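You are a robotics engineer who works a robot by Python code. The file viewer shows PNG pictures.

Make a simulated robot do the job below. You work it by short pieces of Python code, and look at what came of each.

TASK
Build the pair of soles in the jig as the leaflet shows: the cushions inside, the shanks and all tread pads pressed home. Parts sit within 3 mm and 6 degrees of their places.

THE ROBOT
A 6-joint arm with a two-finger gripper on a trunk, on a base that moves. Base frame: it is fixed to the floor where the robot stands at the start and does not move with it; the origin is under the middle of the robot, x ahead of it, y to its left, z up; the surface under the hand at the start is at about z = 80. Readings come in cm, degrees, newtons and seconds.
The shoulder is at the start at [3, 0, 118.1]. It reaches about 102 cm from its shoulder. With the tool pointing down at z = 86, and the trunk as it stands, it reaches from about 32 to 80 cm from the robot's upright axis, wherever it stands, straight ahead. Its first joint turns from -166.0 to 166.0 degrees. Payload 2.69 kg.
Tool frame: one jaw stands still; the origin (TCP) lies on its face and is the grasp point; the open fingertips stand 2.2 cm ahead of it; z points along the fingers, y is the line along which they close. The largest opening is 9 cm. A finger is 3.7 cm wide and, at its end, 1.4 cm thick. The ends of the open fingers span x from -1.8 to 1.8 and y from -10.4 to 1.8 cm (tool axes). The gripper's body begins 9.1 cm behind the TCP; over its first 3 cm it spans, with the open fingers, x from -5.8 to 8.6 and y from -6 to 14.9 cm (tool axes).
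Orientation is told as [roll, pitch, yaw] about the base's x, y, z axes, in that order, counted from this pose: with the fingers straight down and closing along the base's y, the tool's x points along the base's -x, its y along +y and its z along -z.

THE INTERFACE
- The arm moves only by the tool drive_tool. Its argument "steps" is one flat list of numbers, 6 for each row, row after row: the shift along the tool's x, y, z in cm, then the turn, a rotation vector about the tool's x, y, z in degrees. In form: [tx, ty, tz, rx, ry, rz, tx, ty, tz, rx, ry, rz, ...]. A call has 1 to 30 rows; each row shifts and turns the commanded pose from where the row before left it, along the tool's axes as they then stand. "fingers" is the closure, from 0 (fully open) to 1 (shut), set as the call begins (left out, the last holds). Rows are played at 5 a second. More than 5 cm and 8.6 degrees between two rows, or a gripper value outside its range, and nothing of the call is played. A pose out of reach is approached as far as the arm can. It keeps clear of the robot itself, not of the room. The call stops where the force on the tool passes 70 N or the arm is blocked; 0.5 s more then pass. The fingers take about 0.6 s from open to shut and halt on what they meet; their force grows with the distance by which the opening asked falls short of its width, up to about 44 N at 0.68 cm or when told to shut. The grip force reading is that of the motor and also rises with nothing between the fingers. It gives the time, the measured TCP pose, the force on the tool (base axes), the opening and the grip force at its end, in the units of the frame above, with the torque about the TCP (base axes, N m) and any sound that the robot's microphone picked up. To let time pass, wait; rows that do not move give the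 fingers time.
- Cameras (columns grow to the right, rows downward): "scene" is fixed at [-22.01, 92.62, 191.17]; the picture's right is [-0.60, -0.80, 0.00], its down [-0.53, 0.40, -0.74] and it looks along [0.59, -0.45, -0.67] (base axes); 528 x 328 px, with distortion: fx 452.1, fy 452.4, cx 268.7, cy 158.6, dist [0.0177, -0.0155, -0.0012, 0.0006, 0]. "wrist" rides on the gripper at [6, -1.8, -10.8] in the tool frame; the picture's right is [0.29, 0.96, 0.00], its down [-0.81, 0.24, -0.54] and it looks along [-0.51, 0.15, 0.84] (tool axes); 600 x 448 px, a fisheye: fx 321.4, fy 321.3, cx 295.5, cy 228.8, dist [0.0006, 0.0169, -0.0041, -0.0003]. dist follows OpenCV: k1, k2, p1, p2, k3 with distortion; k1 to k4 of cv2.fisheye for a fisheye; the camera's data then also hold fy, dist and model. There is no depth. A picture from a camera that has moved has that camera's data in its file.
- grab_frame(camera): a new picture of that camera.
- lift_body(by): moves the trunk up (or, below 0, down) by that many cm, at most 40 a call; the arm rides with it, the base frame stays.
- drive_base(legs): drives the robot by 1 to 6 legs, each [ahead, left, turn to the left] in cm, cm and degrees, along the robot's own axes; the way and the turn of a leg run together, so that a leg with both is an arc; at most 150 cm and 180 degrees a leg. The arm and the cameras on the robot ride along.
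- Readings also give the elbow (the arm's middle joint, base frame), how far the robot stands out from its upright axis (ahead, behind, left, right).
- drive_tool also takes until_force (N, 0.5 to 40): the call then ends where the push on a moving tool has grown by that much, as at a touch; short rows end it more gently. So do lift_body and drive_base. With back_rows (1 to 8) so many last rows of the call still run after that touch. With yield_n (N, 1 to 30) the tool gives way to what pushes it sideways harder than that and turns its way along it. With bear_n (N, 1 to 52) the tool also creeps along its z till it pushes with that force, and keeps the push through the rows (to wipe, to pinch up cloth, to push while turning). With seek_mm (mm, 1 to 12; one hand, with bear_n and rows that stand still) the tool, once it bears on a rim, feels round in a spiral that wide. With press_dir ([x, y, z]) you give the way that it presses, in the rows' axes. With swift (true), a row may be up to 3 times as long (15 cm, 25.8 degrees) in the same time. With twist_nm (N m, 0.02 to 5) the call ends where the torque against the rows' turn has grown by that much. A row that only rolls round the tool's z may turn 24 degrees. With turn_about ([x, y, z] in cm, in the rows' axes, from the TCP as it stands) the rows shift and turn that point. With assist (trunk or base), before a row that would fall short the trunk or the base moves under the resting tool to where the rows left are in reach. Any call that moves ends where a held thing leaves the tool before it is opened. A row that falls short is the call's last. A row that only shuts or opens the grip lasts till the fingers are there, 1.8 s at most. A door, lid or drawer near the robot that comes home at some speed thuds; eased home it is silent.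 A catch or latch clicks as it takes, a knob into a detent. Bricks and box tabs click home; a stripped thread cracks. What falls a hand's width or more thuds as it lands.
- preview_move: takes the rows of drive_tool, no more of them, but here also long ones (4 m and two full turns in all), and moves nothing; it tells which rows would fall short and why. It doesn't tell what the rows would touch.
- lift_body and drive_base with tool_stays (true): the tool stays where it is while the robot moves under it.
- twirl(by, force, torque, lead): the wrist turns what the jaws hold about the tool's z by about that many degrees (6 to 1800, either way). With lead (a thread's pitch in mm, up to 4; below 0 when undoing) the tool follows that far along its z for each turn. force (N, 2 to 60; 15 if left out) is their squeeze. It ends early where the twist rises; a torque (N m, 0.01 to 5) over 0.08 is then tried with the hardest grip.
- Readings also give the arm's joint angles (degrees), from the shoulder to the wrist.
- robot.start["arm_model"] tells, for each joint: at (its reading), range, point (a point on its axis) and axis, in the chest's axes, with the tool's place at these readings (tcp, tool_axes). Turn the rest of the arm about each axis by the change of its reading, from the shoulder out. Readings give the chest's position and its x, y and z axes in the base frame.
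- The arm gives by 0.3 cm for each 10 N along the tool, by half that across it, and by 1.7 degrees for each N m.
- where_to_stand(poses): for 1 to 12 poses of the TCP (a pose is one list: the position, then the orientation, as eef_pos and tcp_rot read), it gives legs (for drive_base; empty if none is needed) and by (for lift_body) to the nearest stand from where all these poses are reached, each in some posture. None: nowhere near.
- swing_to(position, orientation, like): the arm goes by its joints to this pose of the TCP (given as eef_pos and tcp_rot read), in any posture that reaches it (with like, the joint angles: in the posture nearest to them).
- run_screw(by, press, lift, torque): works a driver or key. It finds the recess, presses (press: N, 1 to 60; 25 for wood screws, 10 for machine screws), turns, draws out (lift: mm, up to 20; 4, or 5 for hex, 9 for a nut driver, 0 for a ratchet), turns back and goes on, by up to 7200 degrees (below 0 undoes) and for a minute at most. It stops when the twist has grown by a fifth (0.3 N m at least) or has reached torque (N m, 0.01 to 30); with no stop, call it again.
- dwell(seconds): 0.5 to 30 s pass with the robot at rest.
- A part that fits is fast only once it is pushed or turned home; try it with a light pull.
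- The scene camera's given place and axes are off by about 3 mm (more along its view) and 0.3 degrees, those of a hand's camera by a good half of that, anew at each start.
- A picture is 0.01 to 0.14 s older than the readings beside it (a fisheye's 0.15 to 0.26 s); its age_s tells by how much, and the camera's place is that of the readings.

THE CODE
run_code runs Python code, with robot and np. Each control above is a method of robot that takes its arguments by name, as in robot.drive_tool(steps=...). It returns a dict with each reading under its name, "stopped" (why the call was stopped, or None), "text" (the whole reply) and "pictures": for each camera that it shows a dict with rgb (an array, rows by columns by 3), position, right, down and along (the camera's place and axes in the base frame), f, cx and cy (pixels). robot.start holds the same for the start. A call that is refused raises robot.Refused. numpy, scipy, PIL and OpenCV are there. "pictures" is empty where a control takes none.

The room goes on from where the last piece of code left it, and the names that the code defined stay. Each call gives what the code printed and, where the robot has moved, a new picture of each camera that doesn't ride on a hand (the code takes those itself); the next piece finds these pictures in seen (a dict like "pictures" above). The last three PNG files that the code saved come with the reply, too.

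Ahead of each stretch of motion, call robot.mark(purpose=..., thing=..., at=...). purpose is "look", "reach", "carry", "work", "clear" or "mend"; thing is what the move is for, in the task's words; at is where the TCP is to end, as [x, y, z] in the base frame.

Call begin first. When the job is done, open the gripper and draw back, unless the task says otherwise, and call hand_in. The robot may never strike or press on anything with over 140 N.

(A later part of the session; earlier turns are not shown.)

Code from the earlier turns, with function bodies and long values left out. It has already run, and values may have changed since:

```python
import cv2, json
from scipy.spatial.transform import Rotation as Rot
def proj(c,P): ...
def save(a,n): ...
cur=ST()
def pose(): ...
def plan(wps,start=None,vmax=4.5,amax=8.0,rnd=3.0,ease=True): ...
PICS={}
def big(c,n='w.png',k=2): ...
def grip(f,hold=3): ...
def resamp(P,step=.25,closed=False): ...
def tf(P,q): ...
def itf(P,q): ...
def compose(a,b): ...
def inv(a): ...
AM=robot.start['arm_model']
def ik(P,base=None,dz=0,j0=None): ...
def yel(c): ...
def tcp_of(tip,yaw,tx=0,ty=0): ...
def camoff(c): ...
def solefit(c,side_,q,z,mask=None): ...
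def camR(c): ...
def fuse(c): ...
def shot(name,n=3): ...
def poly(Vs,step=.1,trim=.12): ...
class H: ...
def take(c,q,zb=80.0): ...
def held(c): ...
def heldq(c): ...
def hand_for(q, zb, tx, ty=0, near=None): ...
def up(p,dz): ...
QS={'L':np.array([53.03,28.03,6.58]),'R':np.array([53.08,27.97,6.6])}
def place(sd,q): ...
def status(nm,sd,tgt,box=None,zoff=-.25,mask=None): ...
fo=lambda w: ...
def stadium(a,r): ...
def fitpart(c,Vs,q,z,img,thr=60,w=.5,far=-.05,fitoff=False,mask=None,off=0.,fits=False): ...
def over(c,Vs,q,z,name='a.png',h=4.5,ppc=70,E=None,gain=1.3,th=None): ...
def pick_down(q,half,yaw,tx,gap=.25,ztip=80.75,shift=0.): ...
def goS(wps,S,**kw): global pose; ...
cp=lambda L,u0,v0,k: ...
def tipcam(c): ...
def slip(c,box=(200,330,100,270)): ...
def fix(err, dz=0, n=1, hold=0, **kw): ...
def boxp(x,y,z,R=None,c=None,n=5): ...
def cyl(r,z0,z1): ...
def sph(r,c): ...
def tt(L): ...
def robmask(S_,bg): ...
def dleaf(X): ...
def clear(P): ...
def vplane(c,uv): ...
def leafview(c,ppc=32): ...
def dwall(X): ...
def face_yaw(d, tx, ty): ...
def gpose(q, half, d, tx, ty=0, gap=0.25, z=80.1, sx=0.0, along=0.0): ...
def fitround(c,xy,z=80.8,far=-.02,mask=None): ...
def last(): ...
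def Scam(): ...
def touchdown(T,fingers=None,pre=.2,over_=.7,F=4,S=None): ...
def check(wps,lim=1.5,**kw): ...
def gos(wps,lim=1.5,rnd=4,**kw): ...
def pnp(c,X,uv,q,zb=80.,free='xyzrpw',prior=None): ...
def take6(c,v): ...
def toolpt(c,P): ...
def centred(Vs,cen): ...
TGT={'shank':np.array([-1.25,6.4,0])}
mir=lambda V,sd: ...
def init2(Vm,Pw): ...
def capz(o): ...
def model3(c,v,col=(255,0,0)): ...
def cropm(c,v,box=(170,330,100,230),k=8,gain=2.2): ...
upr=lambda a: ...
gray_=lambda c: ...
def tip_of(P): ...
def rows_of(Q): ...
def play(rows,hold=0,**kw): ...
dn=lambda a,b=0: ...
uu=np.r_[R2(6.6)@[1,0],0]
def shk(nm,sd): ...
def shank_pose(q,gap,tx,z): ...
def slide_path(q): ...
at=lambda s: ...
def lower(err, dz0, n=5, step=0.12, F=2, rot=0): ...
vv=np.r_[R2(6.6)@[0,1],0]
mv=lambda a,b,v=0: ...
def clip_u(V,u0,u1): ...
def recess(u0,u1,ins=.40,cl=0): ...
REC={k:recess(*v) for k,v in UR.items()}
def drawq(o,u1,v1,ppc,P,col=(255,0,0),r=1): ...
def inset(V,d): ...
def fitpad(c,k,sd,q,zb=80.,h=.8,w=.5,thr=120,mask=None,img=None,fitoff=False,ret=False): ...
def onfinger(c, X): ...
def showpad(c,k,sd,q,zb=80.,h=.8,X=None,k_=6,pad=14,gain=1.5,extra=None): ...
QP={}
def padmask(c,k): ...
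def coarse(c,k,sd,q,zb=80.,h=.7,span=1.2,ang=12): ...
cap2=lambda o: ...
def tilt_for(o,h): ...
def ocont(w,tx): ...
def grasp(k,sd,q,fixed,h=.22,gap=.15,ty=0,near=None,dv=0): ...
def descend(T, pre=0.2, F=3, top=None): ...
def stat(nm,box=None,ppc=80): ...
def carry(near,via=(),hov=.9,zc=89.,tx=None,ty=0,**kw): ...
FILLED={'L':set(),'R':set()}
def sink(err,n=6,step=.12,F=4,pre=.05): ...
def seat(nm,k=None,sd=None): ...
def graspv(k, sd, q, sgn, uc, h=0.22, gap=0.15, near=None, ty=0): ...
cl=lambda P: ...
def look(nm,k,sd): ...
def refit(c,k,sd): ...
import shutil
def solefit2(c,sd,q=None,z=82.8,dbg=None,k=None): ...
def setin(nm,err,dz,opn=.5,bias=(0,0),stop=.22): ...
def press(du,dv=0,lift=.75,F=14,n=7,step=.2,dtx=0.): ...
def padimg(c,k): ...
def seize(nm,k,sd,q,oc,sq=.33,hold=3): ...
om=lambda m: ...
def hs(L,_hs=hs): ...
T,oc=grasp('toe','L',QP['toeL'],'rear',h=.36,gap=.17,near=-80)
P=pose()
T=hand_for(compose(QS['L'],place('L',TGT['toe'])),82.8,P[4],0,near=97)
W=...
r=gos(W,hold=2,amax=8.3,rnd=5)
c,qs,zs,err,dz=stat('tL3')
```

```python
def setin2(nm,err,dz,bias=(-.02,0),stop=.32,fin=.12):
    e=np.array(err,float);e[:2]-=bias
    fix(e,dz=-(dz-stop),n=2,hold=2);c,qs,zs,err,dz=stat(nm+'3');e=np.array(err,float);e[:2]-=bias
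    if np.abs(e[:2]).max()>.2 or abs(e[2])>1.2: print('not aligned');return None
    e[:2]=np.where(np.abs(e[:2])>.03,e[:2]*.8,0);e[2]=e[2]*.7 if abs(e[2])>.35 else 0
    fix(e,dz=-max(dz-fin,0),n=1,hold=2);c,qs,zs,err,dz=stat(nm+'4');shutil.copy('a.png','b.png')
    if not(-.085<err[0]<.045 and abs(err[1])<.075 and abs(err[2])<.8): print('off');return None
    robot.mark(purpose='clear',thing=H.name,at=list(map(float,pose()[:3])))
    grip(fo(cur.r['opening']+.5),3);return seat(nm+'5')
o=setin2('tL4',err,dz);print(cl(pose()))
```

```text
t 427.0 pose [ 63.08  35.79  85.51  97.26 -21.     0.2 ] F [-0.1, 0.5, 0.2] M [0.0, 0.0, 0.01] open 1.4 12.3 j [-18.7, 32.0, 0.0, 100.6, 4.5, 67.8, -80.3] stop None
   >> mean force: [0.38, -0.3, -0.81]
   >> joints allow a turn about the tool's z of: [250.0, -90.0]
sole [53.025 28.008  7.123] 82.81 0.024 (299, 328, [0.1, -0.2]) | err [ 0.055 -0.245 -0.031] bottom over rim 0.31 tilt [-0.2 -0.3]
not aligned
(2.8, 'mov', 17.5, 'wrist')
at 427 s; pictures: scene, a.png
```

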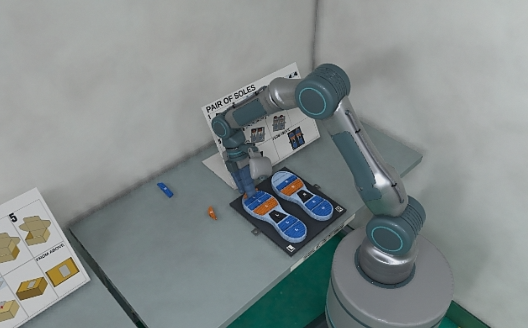

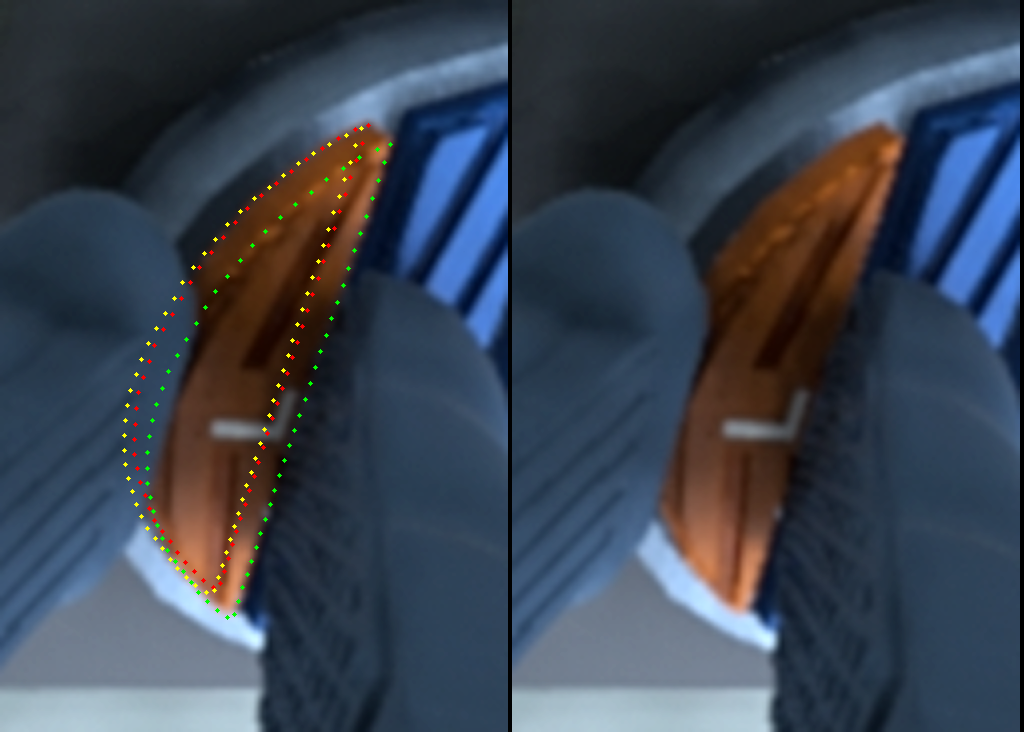

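```python
fix([.06,-.19,0],dz=-.15,n=3,hold=2);c,qs,zs,err,dz=stat('tL5');shutil.copy('a.png','b.png')
if -.085<err[0]<.045 and abs(err[1])<.075 and abs(err[2])<.8:
    robot.mark(purpose='clear',thing=H.name,at=list(map(float,pose()[:3])))
    grip(fo(cur.r['opening']+.5),3);o=seat('tL6')
```

```text
t 428.1 pose [ 62.93  35.98  85.19  97.26 -21.     0.2 ] F [0.6, 0.3, -1.4] M [0.0, 0.01, 0.01] open 1.4 12.6 j [-18.9, 32.2, 0.0, 100.7, 4.5, 67.6, -80.1] stop None
   >> mean force: [0.04, 0.79, -0.17]
   >> joints allow a turn about the tool's z of: [250.0, -90.0]
sole [52.894 28.045  7.096] 82.73 0.027 (294, 316, [0.1, -0.3]) | err [ 0.041 -0.049 -0.001] bottom over rim 0.12 tilt [-0.3 -0.3]
t 429.1 pose [ 62.93  36.    85.31  97.66 -20.9    0.2 ] F [-0.4, 0.1, 0.3] M [0.03, -0.05, -0.01] open 1.86 0.1 j [-19.0, 32.3, 0.0, 100.5, 4.4, 67.8, -80.4] stop None
   >> mean force: [0.17, -0.31, -0.21]
   >> joints allow a turn about the tool's z of: [250.0, -90.0]
sole [52.982 28.007  7.096] 82.74 0.025 (283, 327, [0.3, -0.2]) pad err (if seated) [ 0.11 -0.2  -0.72] 0.024 122
tip [10.26128426  6.60139522] 0.42 cap [13.53213567  6.63095633] -0.24
at 429 s; pictures: scene, b.png, a.png
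```

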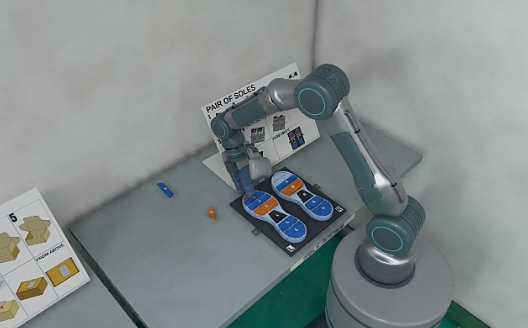

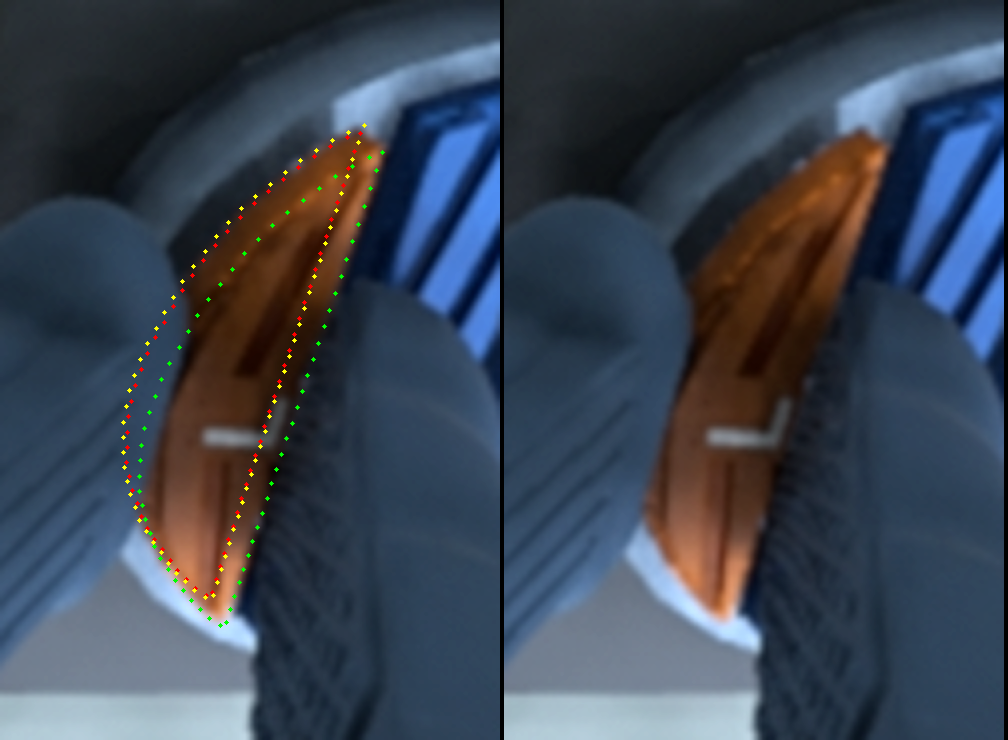

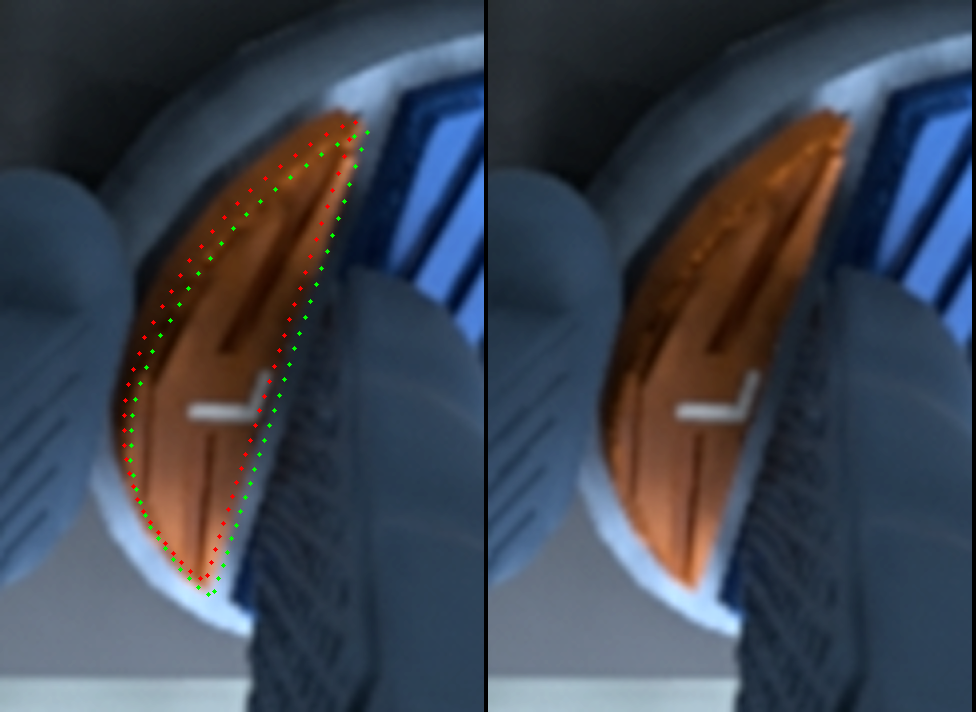

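```python
c,qs,zs,e_=o
tg=place('L',TGT['toe']);q0=compose(qs,tg)
for zb,h in ((zs,.33),(zs,.45),(zs,.6)):
    x,e,n,X=fitpad(c,'toe','L',q0,zb=zb,h=h,ret=True,w=.4);rq=compose(inv(qs),x[:3]);print(h,np.round(rq-tg,2),x[3:],e,n)
c6=shot('tL7',6)
V=resamp(tf(mir(REC['toe'],'L'),qs),.15,True);A=proj(c6,np.c_[V,np.full(len(V),zs)]);u0,v0=A.min(0).astype(int)-22;u1,v1=A.max(0).astype(int)+22
b=cv2.resize(c6['rgb'][v0:v1,u0:u1],None,fx=7,fy=7,interpolation=cv2.INTER_CUBIC);b=(255*(b/255.)**.6).astype(np.uint8);a=b.copy()
for p_ in A: cv2.circle(a,(int((p_[0]-u0+.5)*7),int((p_[1]-v0+.5)*7)),2,(255,255,0),-1)
save(hs([a,b]),'a.png');print('cam',itf([c6['position'][:2]],qs),c6['position'][2]-zs)
```

```text
0.33 [ 0.11 -0.2  -0.73] [0.059 1.   ] 0.024 122
0.45 [ 0.14 -0.21 -0.8 ] [0.028 1.   ] 0.023 123
0.6 [ 0.18 -0.23 -0.84] [-0.01  1.  ] 0.023 124
cam [[16.71967184  0.7110445 ]] 12.075629276296851
at 429 s; pictures: a.png
```

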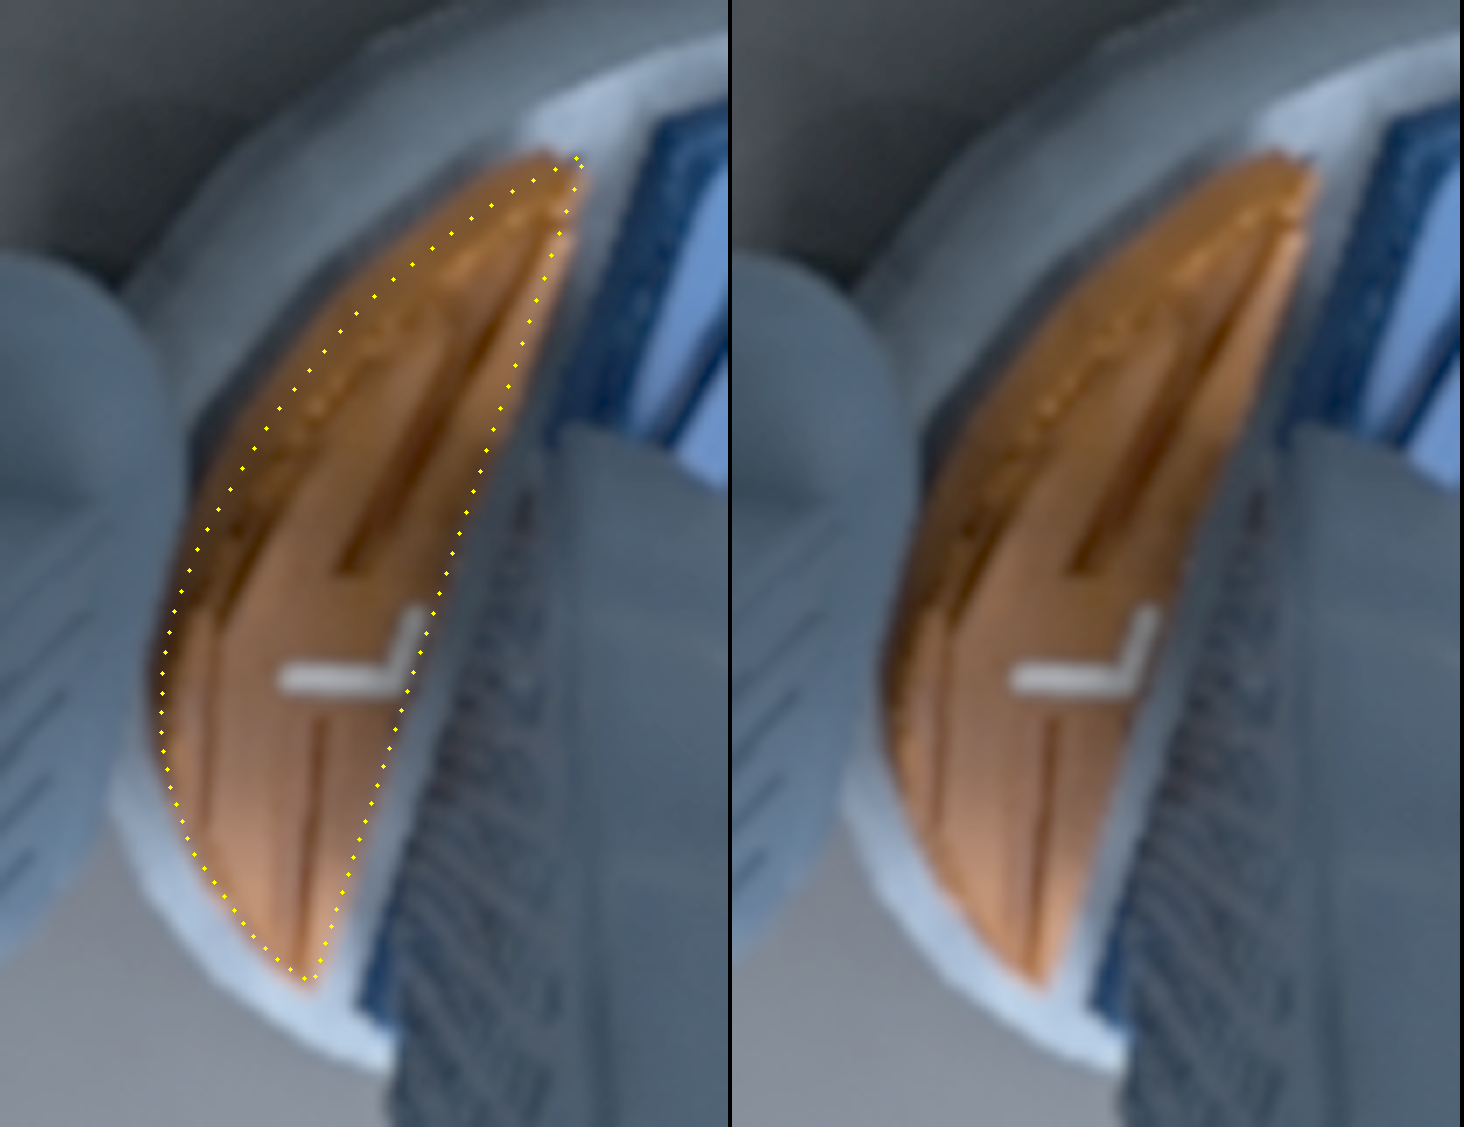

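```python
robot.mark(purpose='mend',thing=H.name,at=list(map(float,pose()[:3]+vv*.22)))
grip(fo(1.27),3)
c=shot('tL8');qs,zs,e,n=solefit2(c,'L');q0=compose(qs,tg+[0,-.2,0])
x,e,n,X=fitpad(c,'toe','L',q0,zb=zs,h=.6,ret=True,w=.3);rq=compose(inv(qs),x[:3]);print(qs,zs,np.round(rq-tg,2),x[3:],e,n)
t=tipcam(c);kk=toolpt(c,cap2(c['opening']));print('tip',itf([t[:2]],qs)[0],round(t[2]-zs,2),'cap',itf([kk[:2]],qs)[0],round(kk[2]-zs-.98,2))
take(c,x[:3],zs);c,qs,zs,err,dz=stat('tL9')
```

```text
t 430.1 pose [ 63.04  35.9   85.36  97.72 -20.9   -0.1 ] F [-0.8, 0.9, 0.7] M [-0.01, 0.01, -0.01] open 1.31 2.2 j [-18.9, 32.0, 0.0, 100.9, 4.6, 67.3, -80.7] stop None
   >> mean force: [-0.15, 0.17, 0.04]
   >> joints allow a turn about the tool's z of: [250.0, -90.0]
[53.051 27.988  6.948] 82.74227955115475 [-0.04 -0.06 -0.58] [-0.005  1.   ] 0.028 82
tip [10.16274665  6.66831415] 0.39 cap [12.95705646  6.70579425] 0.05
sole [53.042 27.989  6.968] 82.75 0.025 (306, 319, [0.3, -0.1]) | err [-0.028 -0.071 -0.597] bottom over rim -0.0 tilt [0. 0.]
at 430 s; pictures: scene, a.png
```

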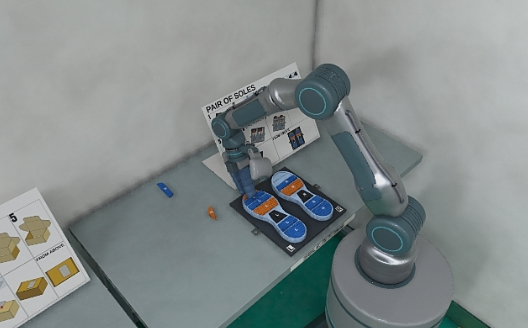

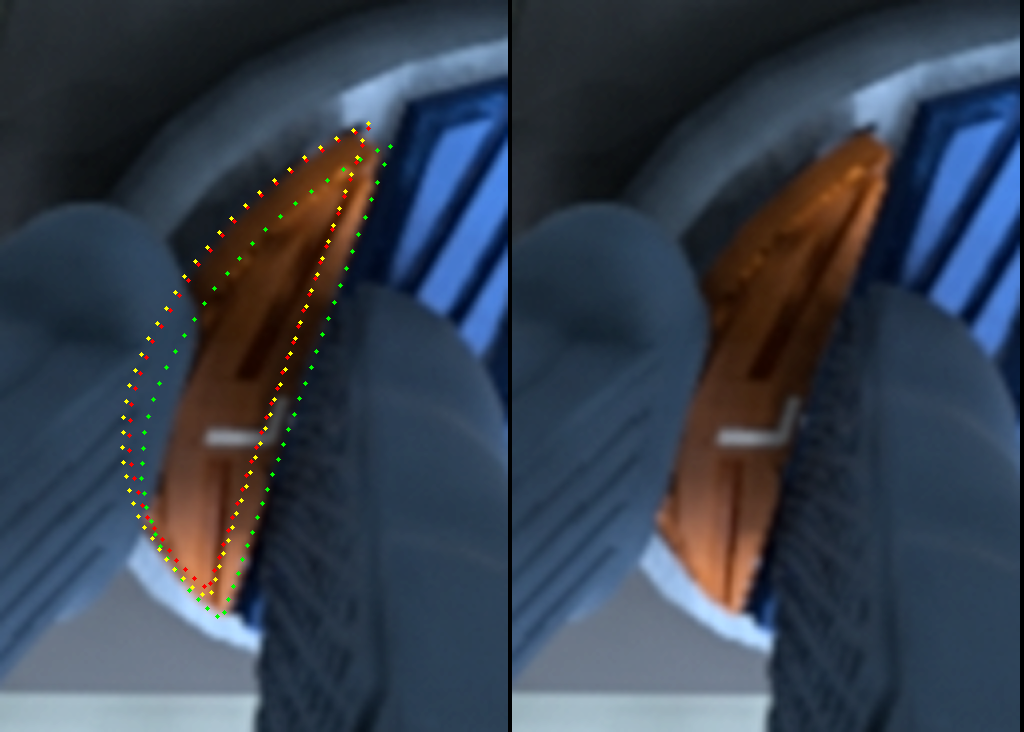

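```python
robot.mark(purpose='clear',thing=H.name,at=list(map(float,pose()[:3])))
grip(fo(1.8),3);o=seat('tL10')
```

```text
t 431.1 pose [ 63.08  35.9   85.33  97.7  -21.     0.  ] F [-0.2, 0.1, 0.1] M [0.03, -0.01, 0.0] open 1.8 0.0 j [-18.9, 32.1, 0.0, 100.8, 4.6, 67.4, -80.7] stop None
   >> mean force: [-0.1, 0.01, 0.02]
   >> joints allow a turn about the tool's z of: [250.0, -90.0]
sole [53.05  27.985  6.938] 82.74 0.022 (313, 322, [0.1, -0.2]) pad err (if seated) [-0.03 -0.04  0.27] 0.026 111
tip [10.19432182  6.66345721] 0.37 cap [13.41215524  6.7073493 ] -0.25
at 431 s; pictures: scene, a.png
```

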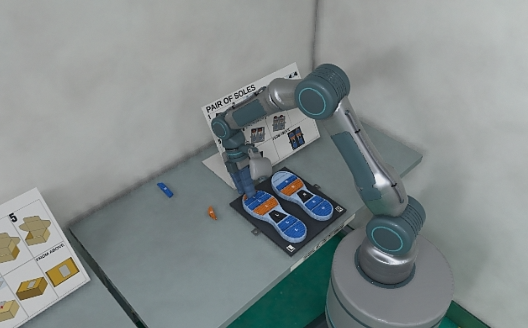

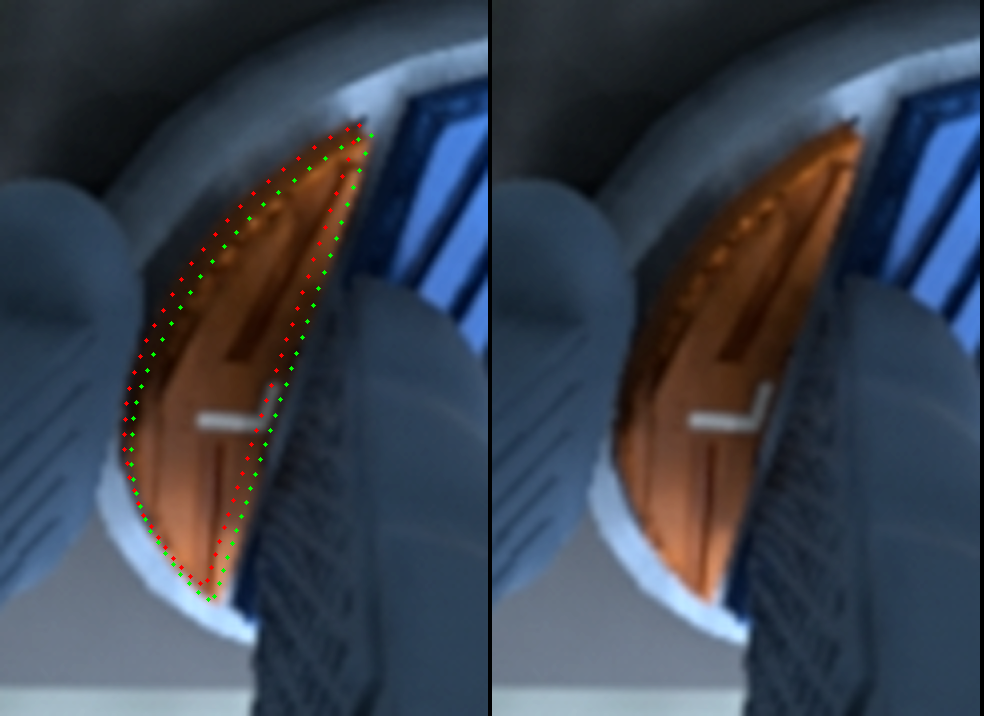

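```python
P=pose();Pe=tcp_of(tip_of(P)+uu*1.0+[0,0,-.2],P[3],P[4]+6,P[5]);print(cl(Pe));assert cl(Pe)[0]>1.5
robot.mark(purpose='work',thing=H.name,at=list(map(float,Pe[:3])))
r=press(1.0,0,lift=.95,dtx=6,n=7);print('snap' in r['text'])
if 'snap' in r['text']: FILLED['L'].add('toe')
o=seat('tL11');print(cl(pose()));big(o[0])
```

```text
(1.9, 'mov', 19.1, 'wrist')
t 434.1 pose [ 63.87  36.01  85.55  97.59 -15.     0.1 ] F [0.1, 0.1, 2.9] M [0.03, -0.01, 0.02] open 1.8 0.0 j [-19.2, 29.9, 0.0, 103.0, 3.4, 61.8, -79.9] stop stopped in row 11: the force on the tool changed by as much as was asked; the commanded pose now lies on the row's line, as far along as the tool got
   >> joints allow a turn about the tool's z of: [250.0, -90.0]
   >> heard: snap
   >> stopped in row 11: the force on the tool changed by as much as was asked; the commanded pose now lies on the row's line, as far along as the tool got
True
sole [52.903 27.973  6.861] 82.81 0.022 (304, 325, [0.1, -0.2]) pad err (if seated) [ 0.05 -0.14 -1.97] 0.016 75
tip [11.36928575  6.63232493] 0.52 cap [14.53456411  6.67970248] 0.22
(2.1, 'mov', 19.1, 'wrist')
at 434 s; pictures: scene, a.png, w.png
```

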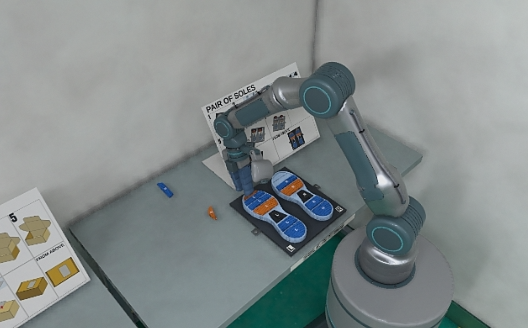

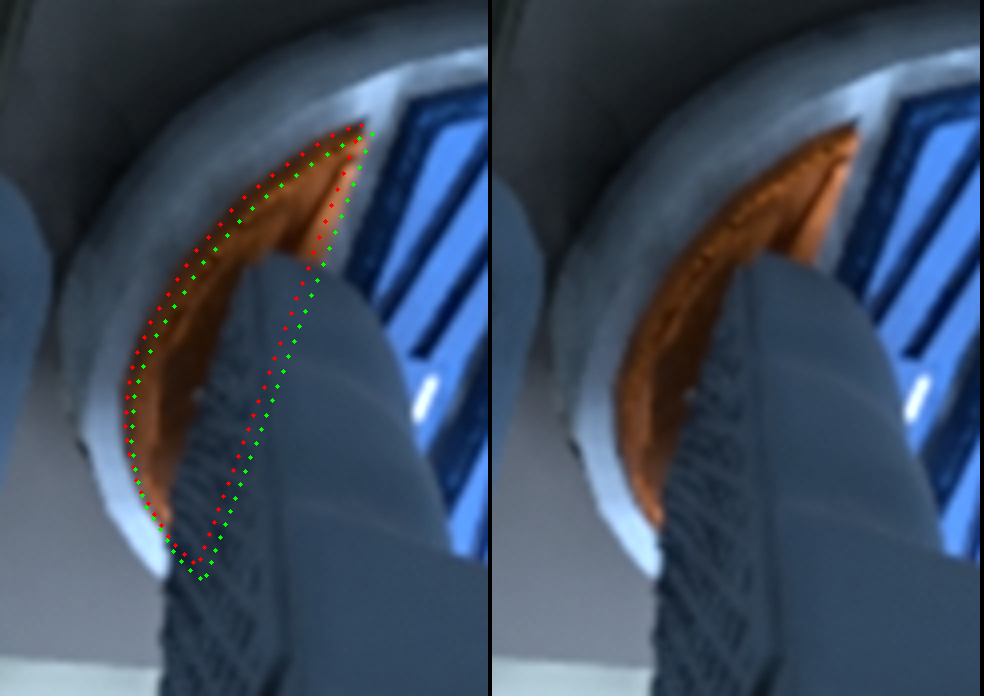

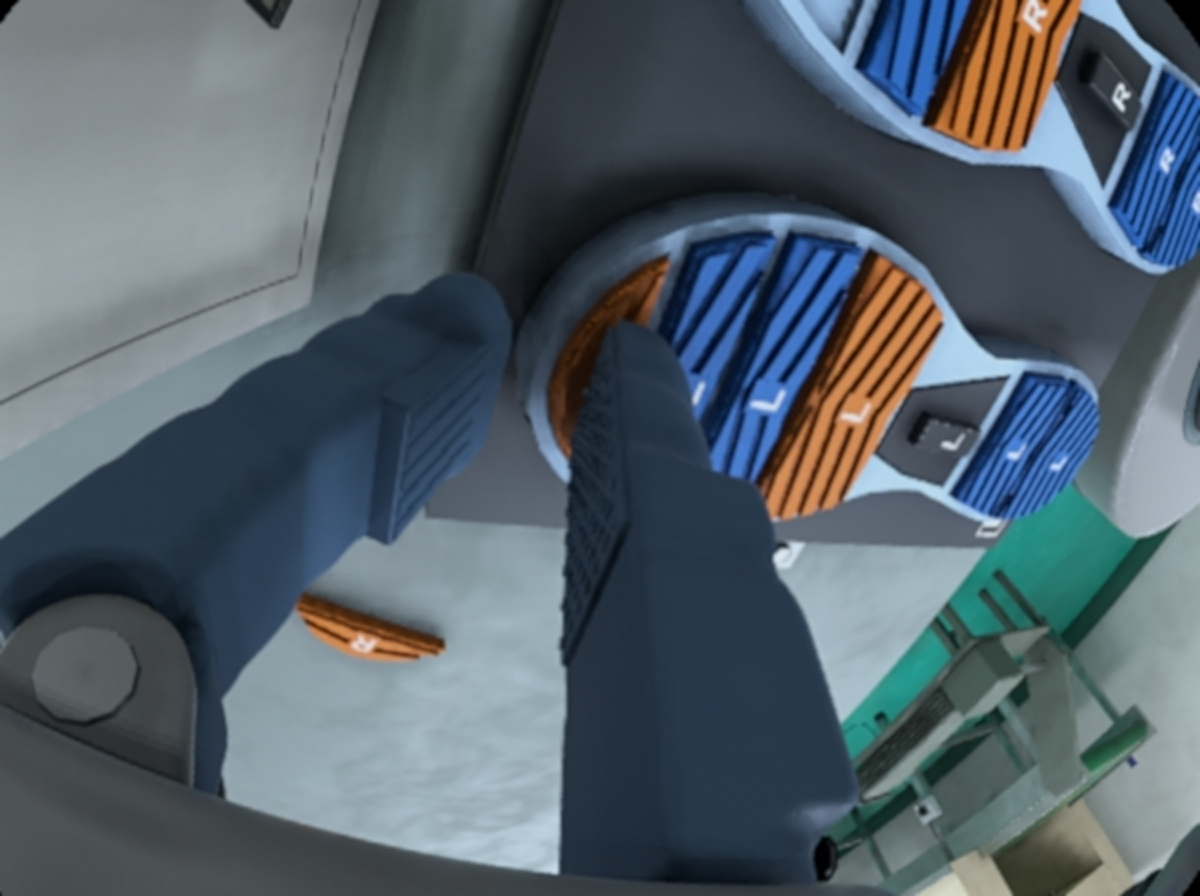

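```python
refit(PICS['tL11'],'toe','R')
def links(j6):
    j=[j6[0],j6[1],0,j6[2],j6[3],j6[4],j6[5]];R=np.eye(3);p=np.zeros(3);out=[]
    for a,a0,pt,ax in zip(j,AM['at'],AM['point'],AM['axis']):
        ax=np.array(ax);pt=np.array(pt);out.append(R@pt+p)
        if not ax.any(): continue
        Q=Rot.from_rotvec(ax/np.linalg.norm(ax)*np.radians(a-a0)).as_matrix();p=p+R@(pt-Q@pt);R=R@Q
    return np.array(cur.r['chest position'])+np.array(out)@np.array(cur.r['chest axes'])
def fore(j):
    L=links(j);X=np.vstack([np.linspace(L[3],L[4],8),np.linspace(L[4],L[5],12)]);return round(float(dleaf(X).min()),1),round(float(dwall(X).min()),1)
j=np.array(cur.r['joint angles'])[[0,1,3,4,5,6]];print(np.round(links(j),1),cur.r['elbow'])
T,oc=grasp('B','R',QP['BR'],'rear',h=.36,gap=.17,near=0,dv=-1.1);print(T,oc,cl(T),*ik(T))
P=pose();W=[up(P,2.5)+[-1.2,.3,0,0,0,0],np.array([62,47,89,70,-16,0]),np.array([71,56,88,22,-18,0]),np.r_[T[0]-3,T[1]+.3,86,T[3]+1,T[4],0],up(T,2.0)]
rows,Q=plan(W,rnd=5,amax=8.3)
for q_ in list(Q)+[T]:
    j,e=ik(q_,j0=j);print(np.round(q_,1),cl(q_),j,e,fore(j))
```

```text
toe R [65.52 49.53 87.15] 0.2 [65.612 49.206 77.747 -0.143  1.   ] 0.017 36
[[ 19.1  18.7  80.9]
 [ 19.1  18.7  98.2]
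 [ 24.8  20.8 108.7]
 [ 41.4  26.8 131.3]
 [ 52.2  30.7 126.1]
 [ 69.7  36.9 108.7]
 [ 67.9  36.7 102. ]] [41.56, 26.69, 131.39]
[ 82.90115714  56.38475598  82.57531548   3.531      -18.58162153   0.        ] 1.5271331219806452 (4.7, 'wrist', 2.6, 'lamp') [-24.5  55.2  60.9  20.4  58.5  11.6] 0.0
[ 63.9  36.   85.6  97.6 -15.    0.1] (2.1, 'mov', 19.1, 'wrist') [-19.   30.3 102.6   3.5  61.8 -80. ] 0.0 (14.3, 24.6)
[ 63.   36.9  87.4  95.8 -15.1   0.1] (3.8, 'mov', 19.8, 'wrist') [-20.1  28.1 103.    4.3  63.5 -77.6] 0.0 (15.9, 25.4)
[ 62.4  40.1  88.4  87.8 -15.4   0.1] (4.8, 'mov', 20.0, 'wrist') [-22.5  28.  101.5   7.2  64.6 -68.7] 0.0 (16.7, 25.5)
[ 62.3  43.1  88.6  79.8 -15.6   0. ] (6.0, 'mov', 19.9, 'wrist') [-24.6  28.7  99.8  10.   64.6 -60. ] 0.0 (17.2, 25.4)
[ 62.7  45.7  88.8  71.8 -15.9   0. ] (7.2, 'mov', 19.4, 'wrist') [-26.   29.8  97.8  12.5  64.4 -51.8] 0.0 (17.4, 24.9)
[ 63.5  47.8  88.8  63.8 -16.3   0. ] (8.0, 'motor', 18.6, 'wrist') [-26.9  31.1  95.5  14.6  63.9 -44.1] 0.0 (17.4, 24.2)
[ 64.7  49.6  88.7  55.9 -16.6   0. ] (8.2, 'motor', 17.7, 'wrist') [-27.3  32.6  93.1  16.5  63.2 -36.7] 0.0 (17.0, 23.3)
[ 66.1  51.1  88.5  47.9 -16.9   0. ] (8.3, 'motor', 16.7, 'wrist') [-27.4  34.2  90.6  18.1  62.3 -29.3] 0.0 (16.4, 22.2)
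[ 67.7  52.6  88.4  39.9 -17.3   0. ] (8.6, 'motor', 15.6, 'wrist') [-27.6  35.8  88.1  19.5  61.1 -21.9] 0.0 (16.0, 21.2)
[ 69.3  54.1  88.2  31.9 -17.6   0. ] (8.6, 'motor', 14.7, 'wrist') [-27.8  37.5  85.5  20.5  59.8 -14.3] 0.0 (15.6, 20.2)
[ 71.4  55.3  87.8  23.9 -17.9   0. ] (8.3, 'motor', 13.3, 'wrist') [-27.8  39.6  82.2  21.2  58.5  -6.7] 0.0 (15.1, 18.9)
[ 74.2  56.2  87.3  15.9 -18.2   0. ] (7.8, 'motor', 11.4, 'wrist') [-27.4  42.5  77.7  21.3  57.6   0.8] 0.0 (14.1, 17.0)
[ 78.2  56.5  86.3   8.2 -18.5   0. ] (6.8, 'wrist', 7.8, 'lamp') [-26.2  47.1  70.6  20.8  57.9   8. ] 0.0 (12.2, 14.0)
[ 81.5  56.5  85.2   4.1 -18.6   0. ] (5.4, 'wrist', 4.0, 'lamp') [-25.1  51.7  63.6  20.3  59.3  12. ] 0.0 (10.8, 11.2)
[ 82.9  56.4  84.6   3.5 -18.6   0. ] (4.7, 'wrist', 2.6, 'lamp') [-24.5  54.   60.1  20.   60.4  12.4] 0.0 (10.0, 10.0)
[ 82.9  56.4  82.6   3.5 -18.6   0. ] (4.7, 'wrist', 2.6, 'lamp') [-24.5  55.2  60.9  20.4  58.5  11.6] 0.0 (9.8, 10.0)
at 434 s; pictures: none, as the robot has not moved
```

```python
robot.mark(purpose='reach',thing='strip B of the right sole',at=list(map(float,T[:3])))
W[-1]=W[-1]+[-.4,0,0,0,0,0]
gos(W,hold=2,amax=8.3,rnd=5,fingers=fo(oc+.62))
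c=look('BR1','B','R');big(c);refit(c,'toe','R')
```

```text
rows 14 leaf 2.1 mov wall 3.0 lamp ikerr 0 jmin [-27.8  28.   61.3   3.5  57.7 -80. ] jmax [-19.   53.3 103.   21.3  64.6  12.3]
t 437.5 pose [ 82.43  56.44  84.54   3.55 -18.4   -0.31] F [-0.5, 0.1, -0.3] M [0.03, 0.01, 0.01] open 2.1 0.1 j [-24.8, 52.3, 0.0, 63.0, 20.0, 58.8, 12.2] stop None
   >> mean force: [0.32, -0.05, -0.01]
   >> joints allow a turn about the tool's z of: [160.0, -180.0]
coarse [ 84.27  55.6  -86.47] 0.58 fit [ 84.262  55.671 -86.747  -0.032   1.   ] 0.016 147
code18:12: RuntimeWarning: invalid value encountered in scalar divide
  return np.round(x,3),round(float(np.sqrt((w*r*r).sum()/w.sum())),3),int((w>.2).sum())
toe R [64.44 47.78 63.15] 0.0 [64.436 47.775 63.149  0.     1.   ] nan 0
at 437 s; pictures: scene, a.png, w.png
```

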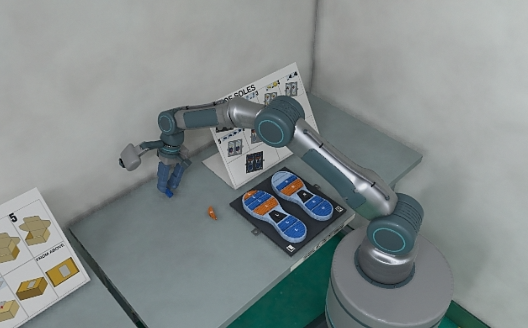

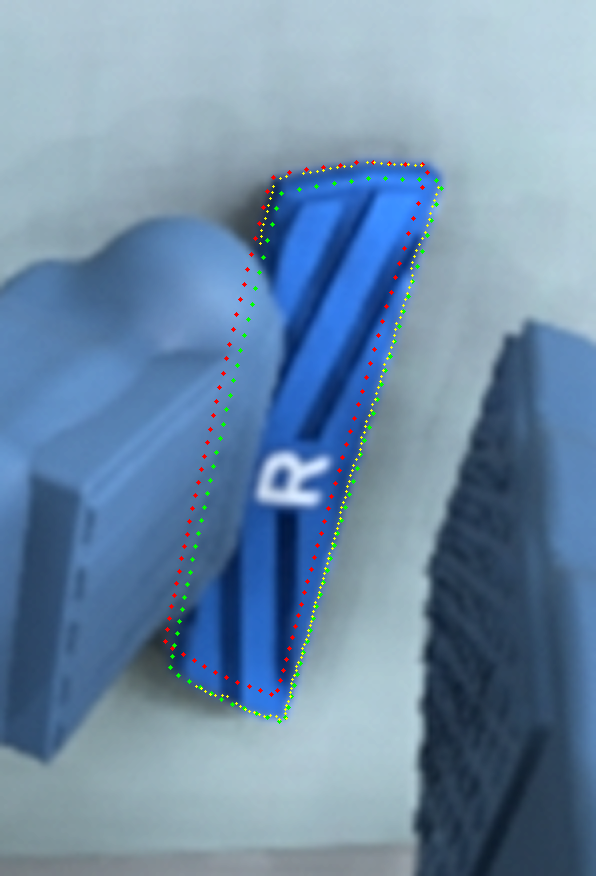

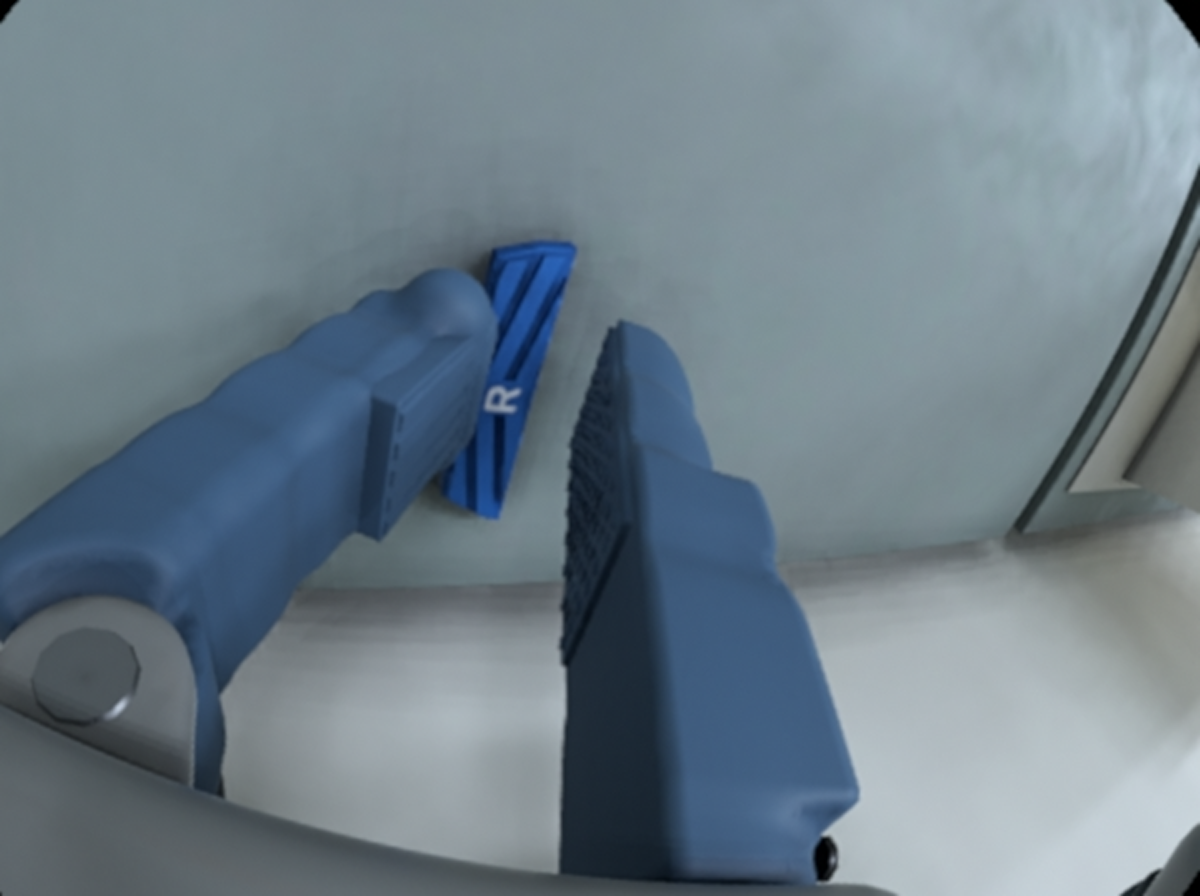

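```python
T,oc=grasp('B','R',QP['BR'],'rear',h=.36,gap=.17,near=0,dv=-1.1);print(T,oc,cl(T),Scam());assert cl(T)[2]>2
r=descend(T,pre=.25)
if 'touch' in r['text'] and pose()[2]-T[2]<.3:
    c=seize('BR2','B','R',QP['BR'],oc,sq=.18);H.name='strip B of the right sole'
else: c=shot('BR2');big(c)
```

```text
[ 82.97974572  56.20725599  82.57531548   3.253      -18.58162153   0.        ] 1.5271331219806452 (4.5, 'wrist', 2.5, 'lamp') [ 82.41955046  56.39699413  84.54264906   3.54858951 -18.3998295   -0.30521925]
t 440.0 pose [ 83.13  56.2   82.43   3.1  -18.8   -0.  ] F [-0.4, 0.3, 4.7] M [-0.08, 0.02, 0.04] open 2.06 0.0 j [-24.4, 54.4, 0.0, 62.2, 20.7, 57.8, 11.6] stop None
   >> joints allow a turn about the tool's z of: [160.0, -180.0]
   >> a touch in row 7; it went on from row 8
z over plan -0.15
t 441.0 pose [ 83.08  56.14  82.28   3.02 -18.6   -0.1 ] F [-0.9, -1.3, 4.4] M [0.01, -0.03, 0.0] open 1.56 12.4 j [-24.4, 54.5, 0.0, 62.1, 20.5, 57.7, 11.8] stop None
   >> mean force: [-0.47, -0.74, 4.03]
   >> joints allow a turn about the tool's z of: [160.0, -180.0]
table by capsule 79.93 tip 80.13 [ 84.311  55.717 -87.247  -0.027   1.   ] 0.021 128
at 441 s; pictures: scene, b.png
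```

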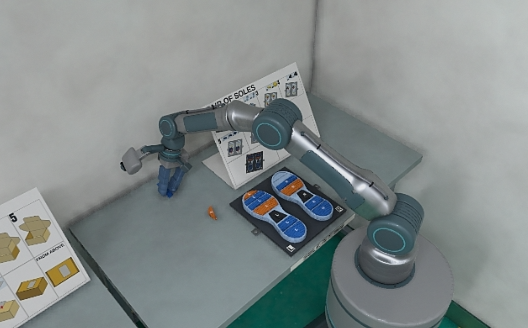

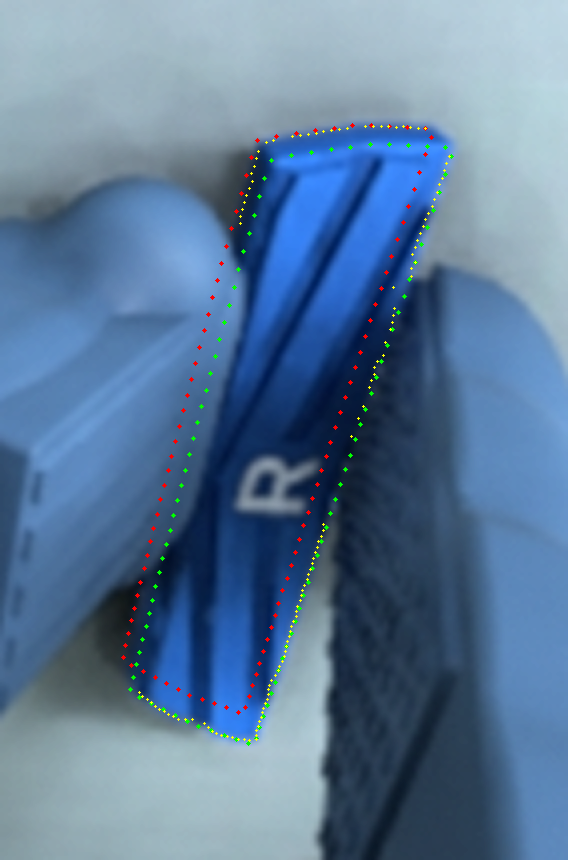

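```python
QS['R']=np.array([52.95,27.9,6.85])
P=pose();T=hand_for(compose(QS['R'],place('R',TGT['B'])),82.8,P[4],0,near=97);T[0]+=.12;print(T,cl(T))
W=[up(P,2.3)+[-.5,0,0,0,0,0],np.array([72,55.5,88,20,P[4],0]),np.array([61.5,45,89.3,65,P[4],0]),np.r_[T[0]-1.2,T[1]+4,88.8,T[3]-3,P[4],0],up(T,1.3)]
rows,Q=plan(W,rnd=5,amax=8.3);j=np.array(cur.r['joint angles'])[[0,1,3,4,5,6]]
for q_ in Q:
    j,e=ik(q_,j0=j);assert min(fore(j))>8
robot.mark(purpose='carry',thing=H.name,at=list(map(float,T[:3])))
r=gos(W,hold=2,amax=8.3,rnd=5);c,qs,zs,err,dz=stat('BR3')
```

```text
[ 62.29335515  21.51518809  85.21313677  97.17497411 -18.59998084   0.        ] (4.4, 'mov', 20.9, 'wrist')
rows 15 leaf 4.4 wrist wall 2.4 lamp ikerr 0 jmin [-26.6  23.9  61.8  -1.   57.8 -92.6] jmax [ -3.4  54.8 109.1  22.   66.3  11.6]
t 445.2 pose [ 62.58  21.47  86.26  97.4  -18.7   -0.  ] F [0.0, -0.3, -0.2] M [0.01, 0.03, -0.01] open 1.56 12.4 j [-3.7, 26.4, 0.0, 108.7, -1.2, 63.4, -92.4] stop None
   >> mean force: [-0.01, -0.39, -0.14]
   >> joints allow a turn about the tool's z of: [260.0, -80.0]
sole [53.023 28.14   6.819] 82.8 0.021 (194, 205, [0.0, 0.0]) | err [ 0.211 -0.296  0.335] bottom over rim 1.07 tilt [-0.3 -0.1]
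at 445 s; pictures: scene, a.png
```

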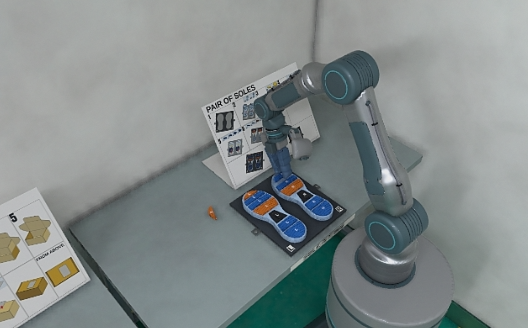

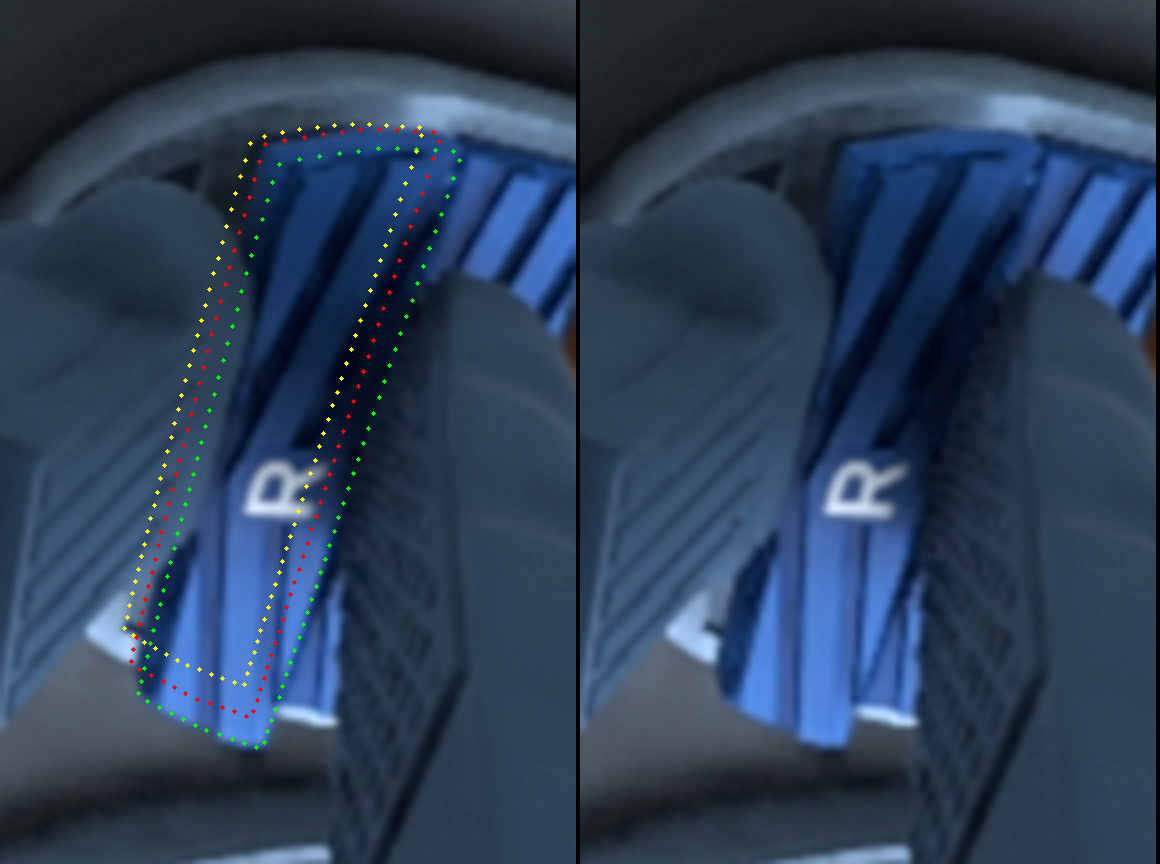

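```python
def setin3(nm,err,dz,bias=(-.03,0),stop=.32,fin=.1):
    e=np.array(err,float);e[:2]-=bias;e[:2]-=np.sign(e[:2])*np.clip(np.abs(e[:2])-.08,0,.08);e[2]*=.7
    fix(e,dz=-(dz-stop),n=3,hold=2);c,qs,zs,err,dz=stat(nm+'3');e=np.array(err,float);e[:2]-=bias
    if np.abs(e[:2]).max()>.26 or abs(e[2])>1.2: print('not aligned');return None
    e[:2]=np.where(np.abs(e[:2])>.03,e[:2]*.8,0);e[2]=e[2]*.7 if abs(e[2])>.35 else 0
    fix(e,dz=-max(dz-fin,0),n=2,hold=2);c,qs,zs,err,dz=stat(nm+'4');shutil.copy('a.png','b.png')
    if not(-.09<err[0]<.025 and abs(err[1])<.07 and abs(err[2])<.7): print('off');return None
    robot.mark(purpose='clear',thing=H.name,at=list(map(float,pose()[:3])))
    grip(fo(cur.r['opening']+.5),3);return seat(nm+'5')
o=setin3('BR4',err,dz)
```

```text
t 446.3 pose [ 62.33  21.63  85.66  97.4  -18.7   -0.  ] F [-0.4, -0.2, -0.2] M [0.0, 0.01, 0.03] open 1.56 12.5 j [-4.0, 26.6, 0.0, 109.5, -1.1, 62.4, -92.2] stop None
   >> mean force: [0.03, -0.65, -0.35]
   >> joints allow a turn about the tool's z of: [260.0, -80.0]
sole [53.021 28.04   6.843] 82.72 0.02 (202, 215, [0.1, 0.1]) | err [-0.029  0.006  0.316] bottom over rim 0.5 tilt [-0.2  0. ]
t 447.2 pose [ 62.19  21.62  85.35  97.32 -18.8   -0.1 ] F [-1.4, -0.8, 2.3] M [0.02, 0.07, 0.01] open 1.56 13.0 j [-4.0, 26.9, 0.0, 109.5, -1.0, 62.2, -92.2] stop None
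   >> mean force: [-0.32, 0.52, 2.13]
   >> joints allow a turn about the tool's z of: [260.0, -80.0]
sole [53.063 28.013  6.752] 82.72 0.02 (203, 219, [-0.0, 0.0]) | err [-0.123  0.073  0.291] bottom over rim 0.24 tilt [-0.3  0.1]
off
at 447 s; pictures: scene, a.png, b.png
```

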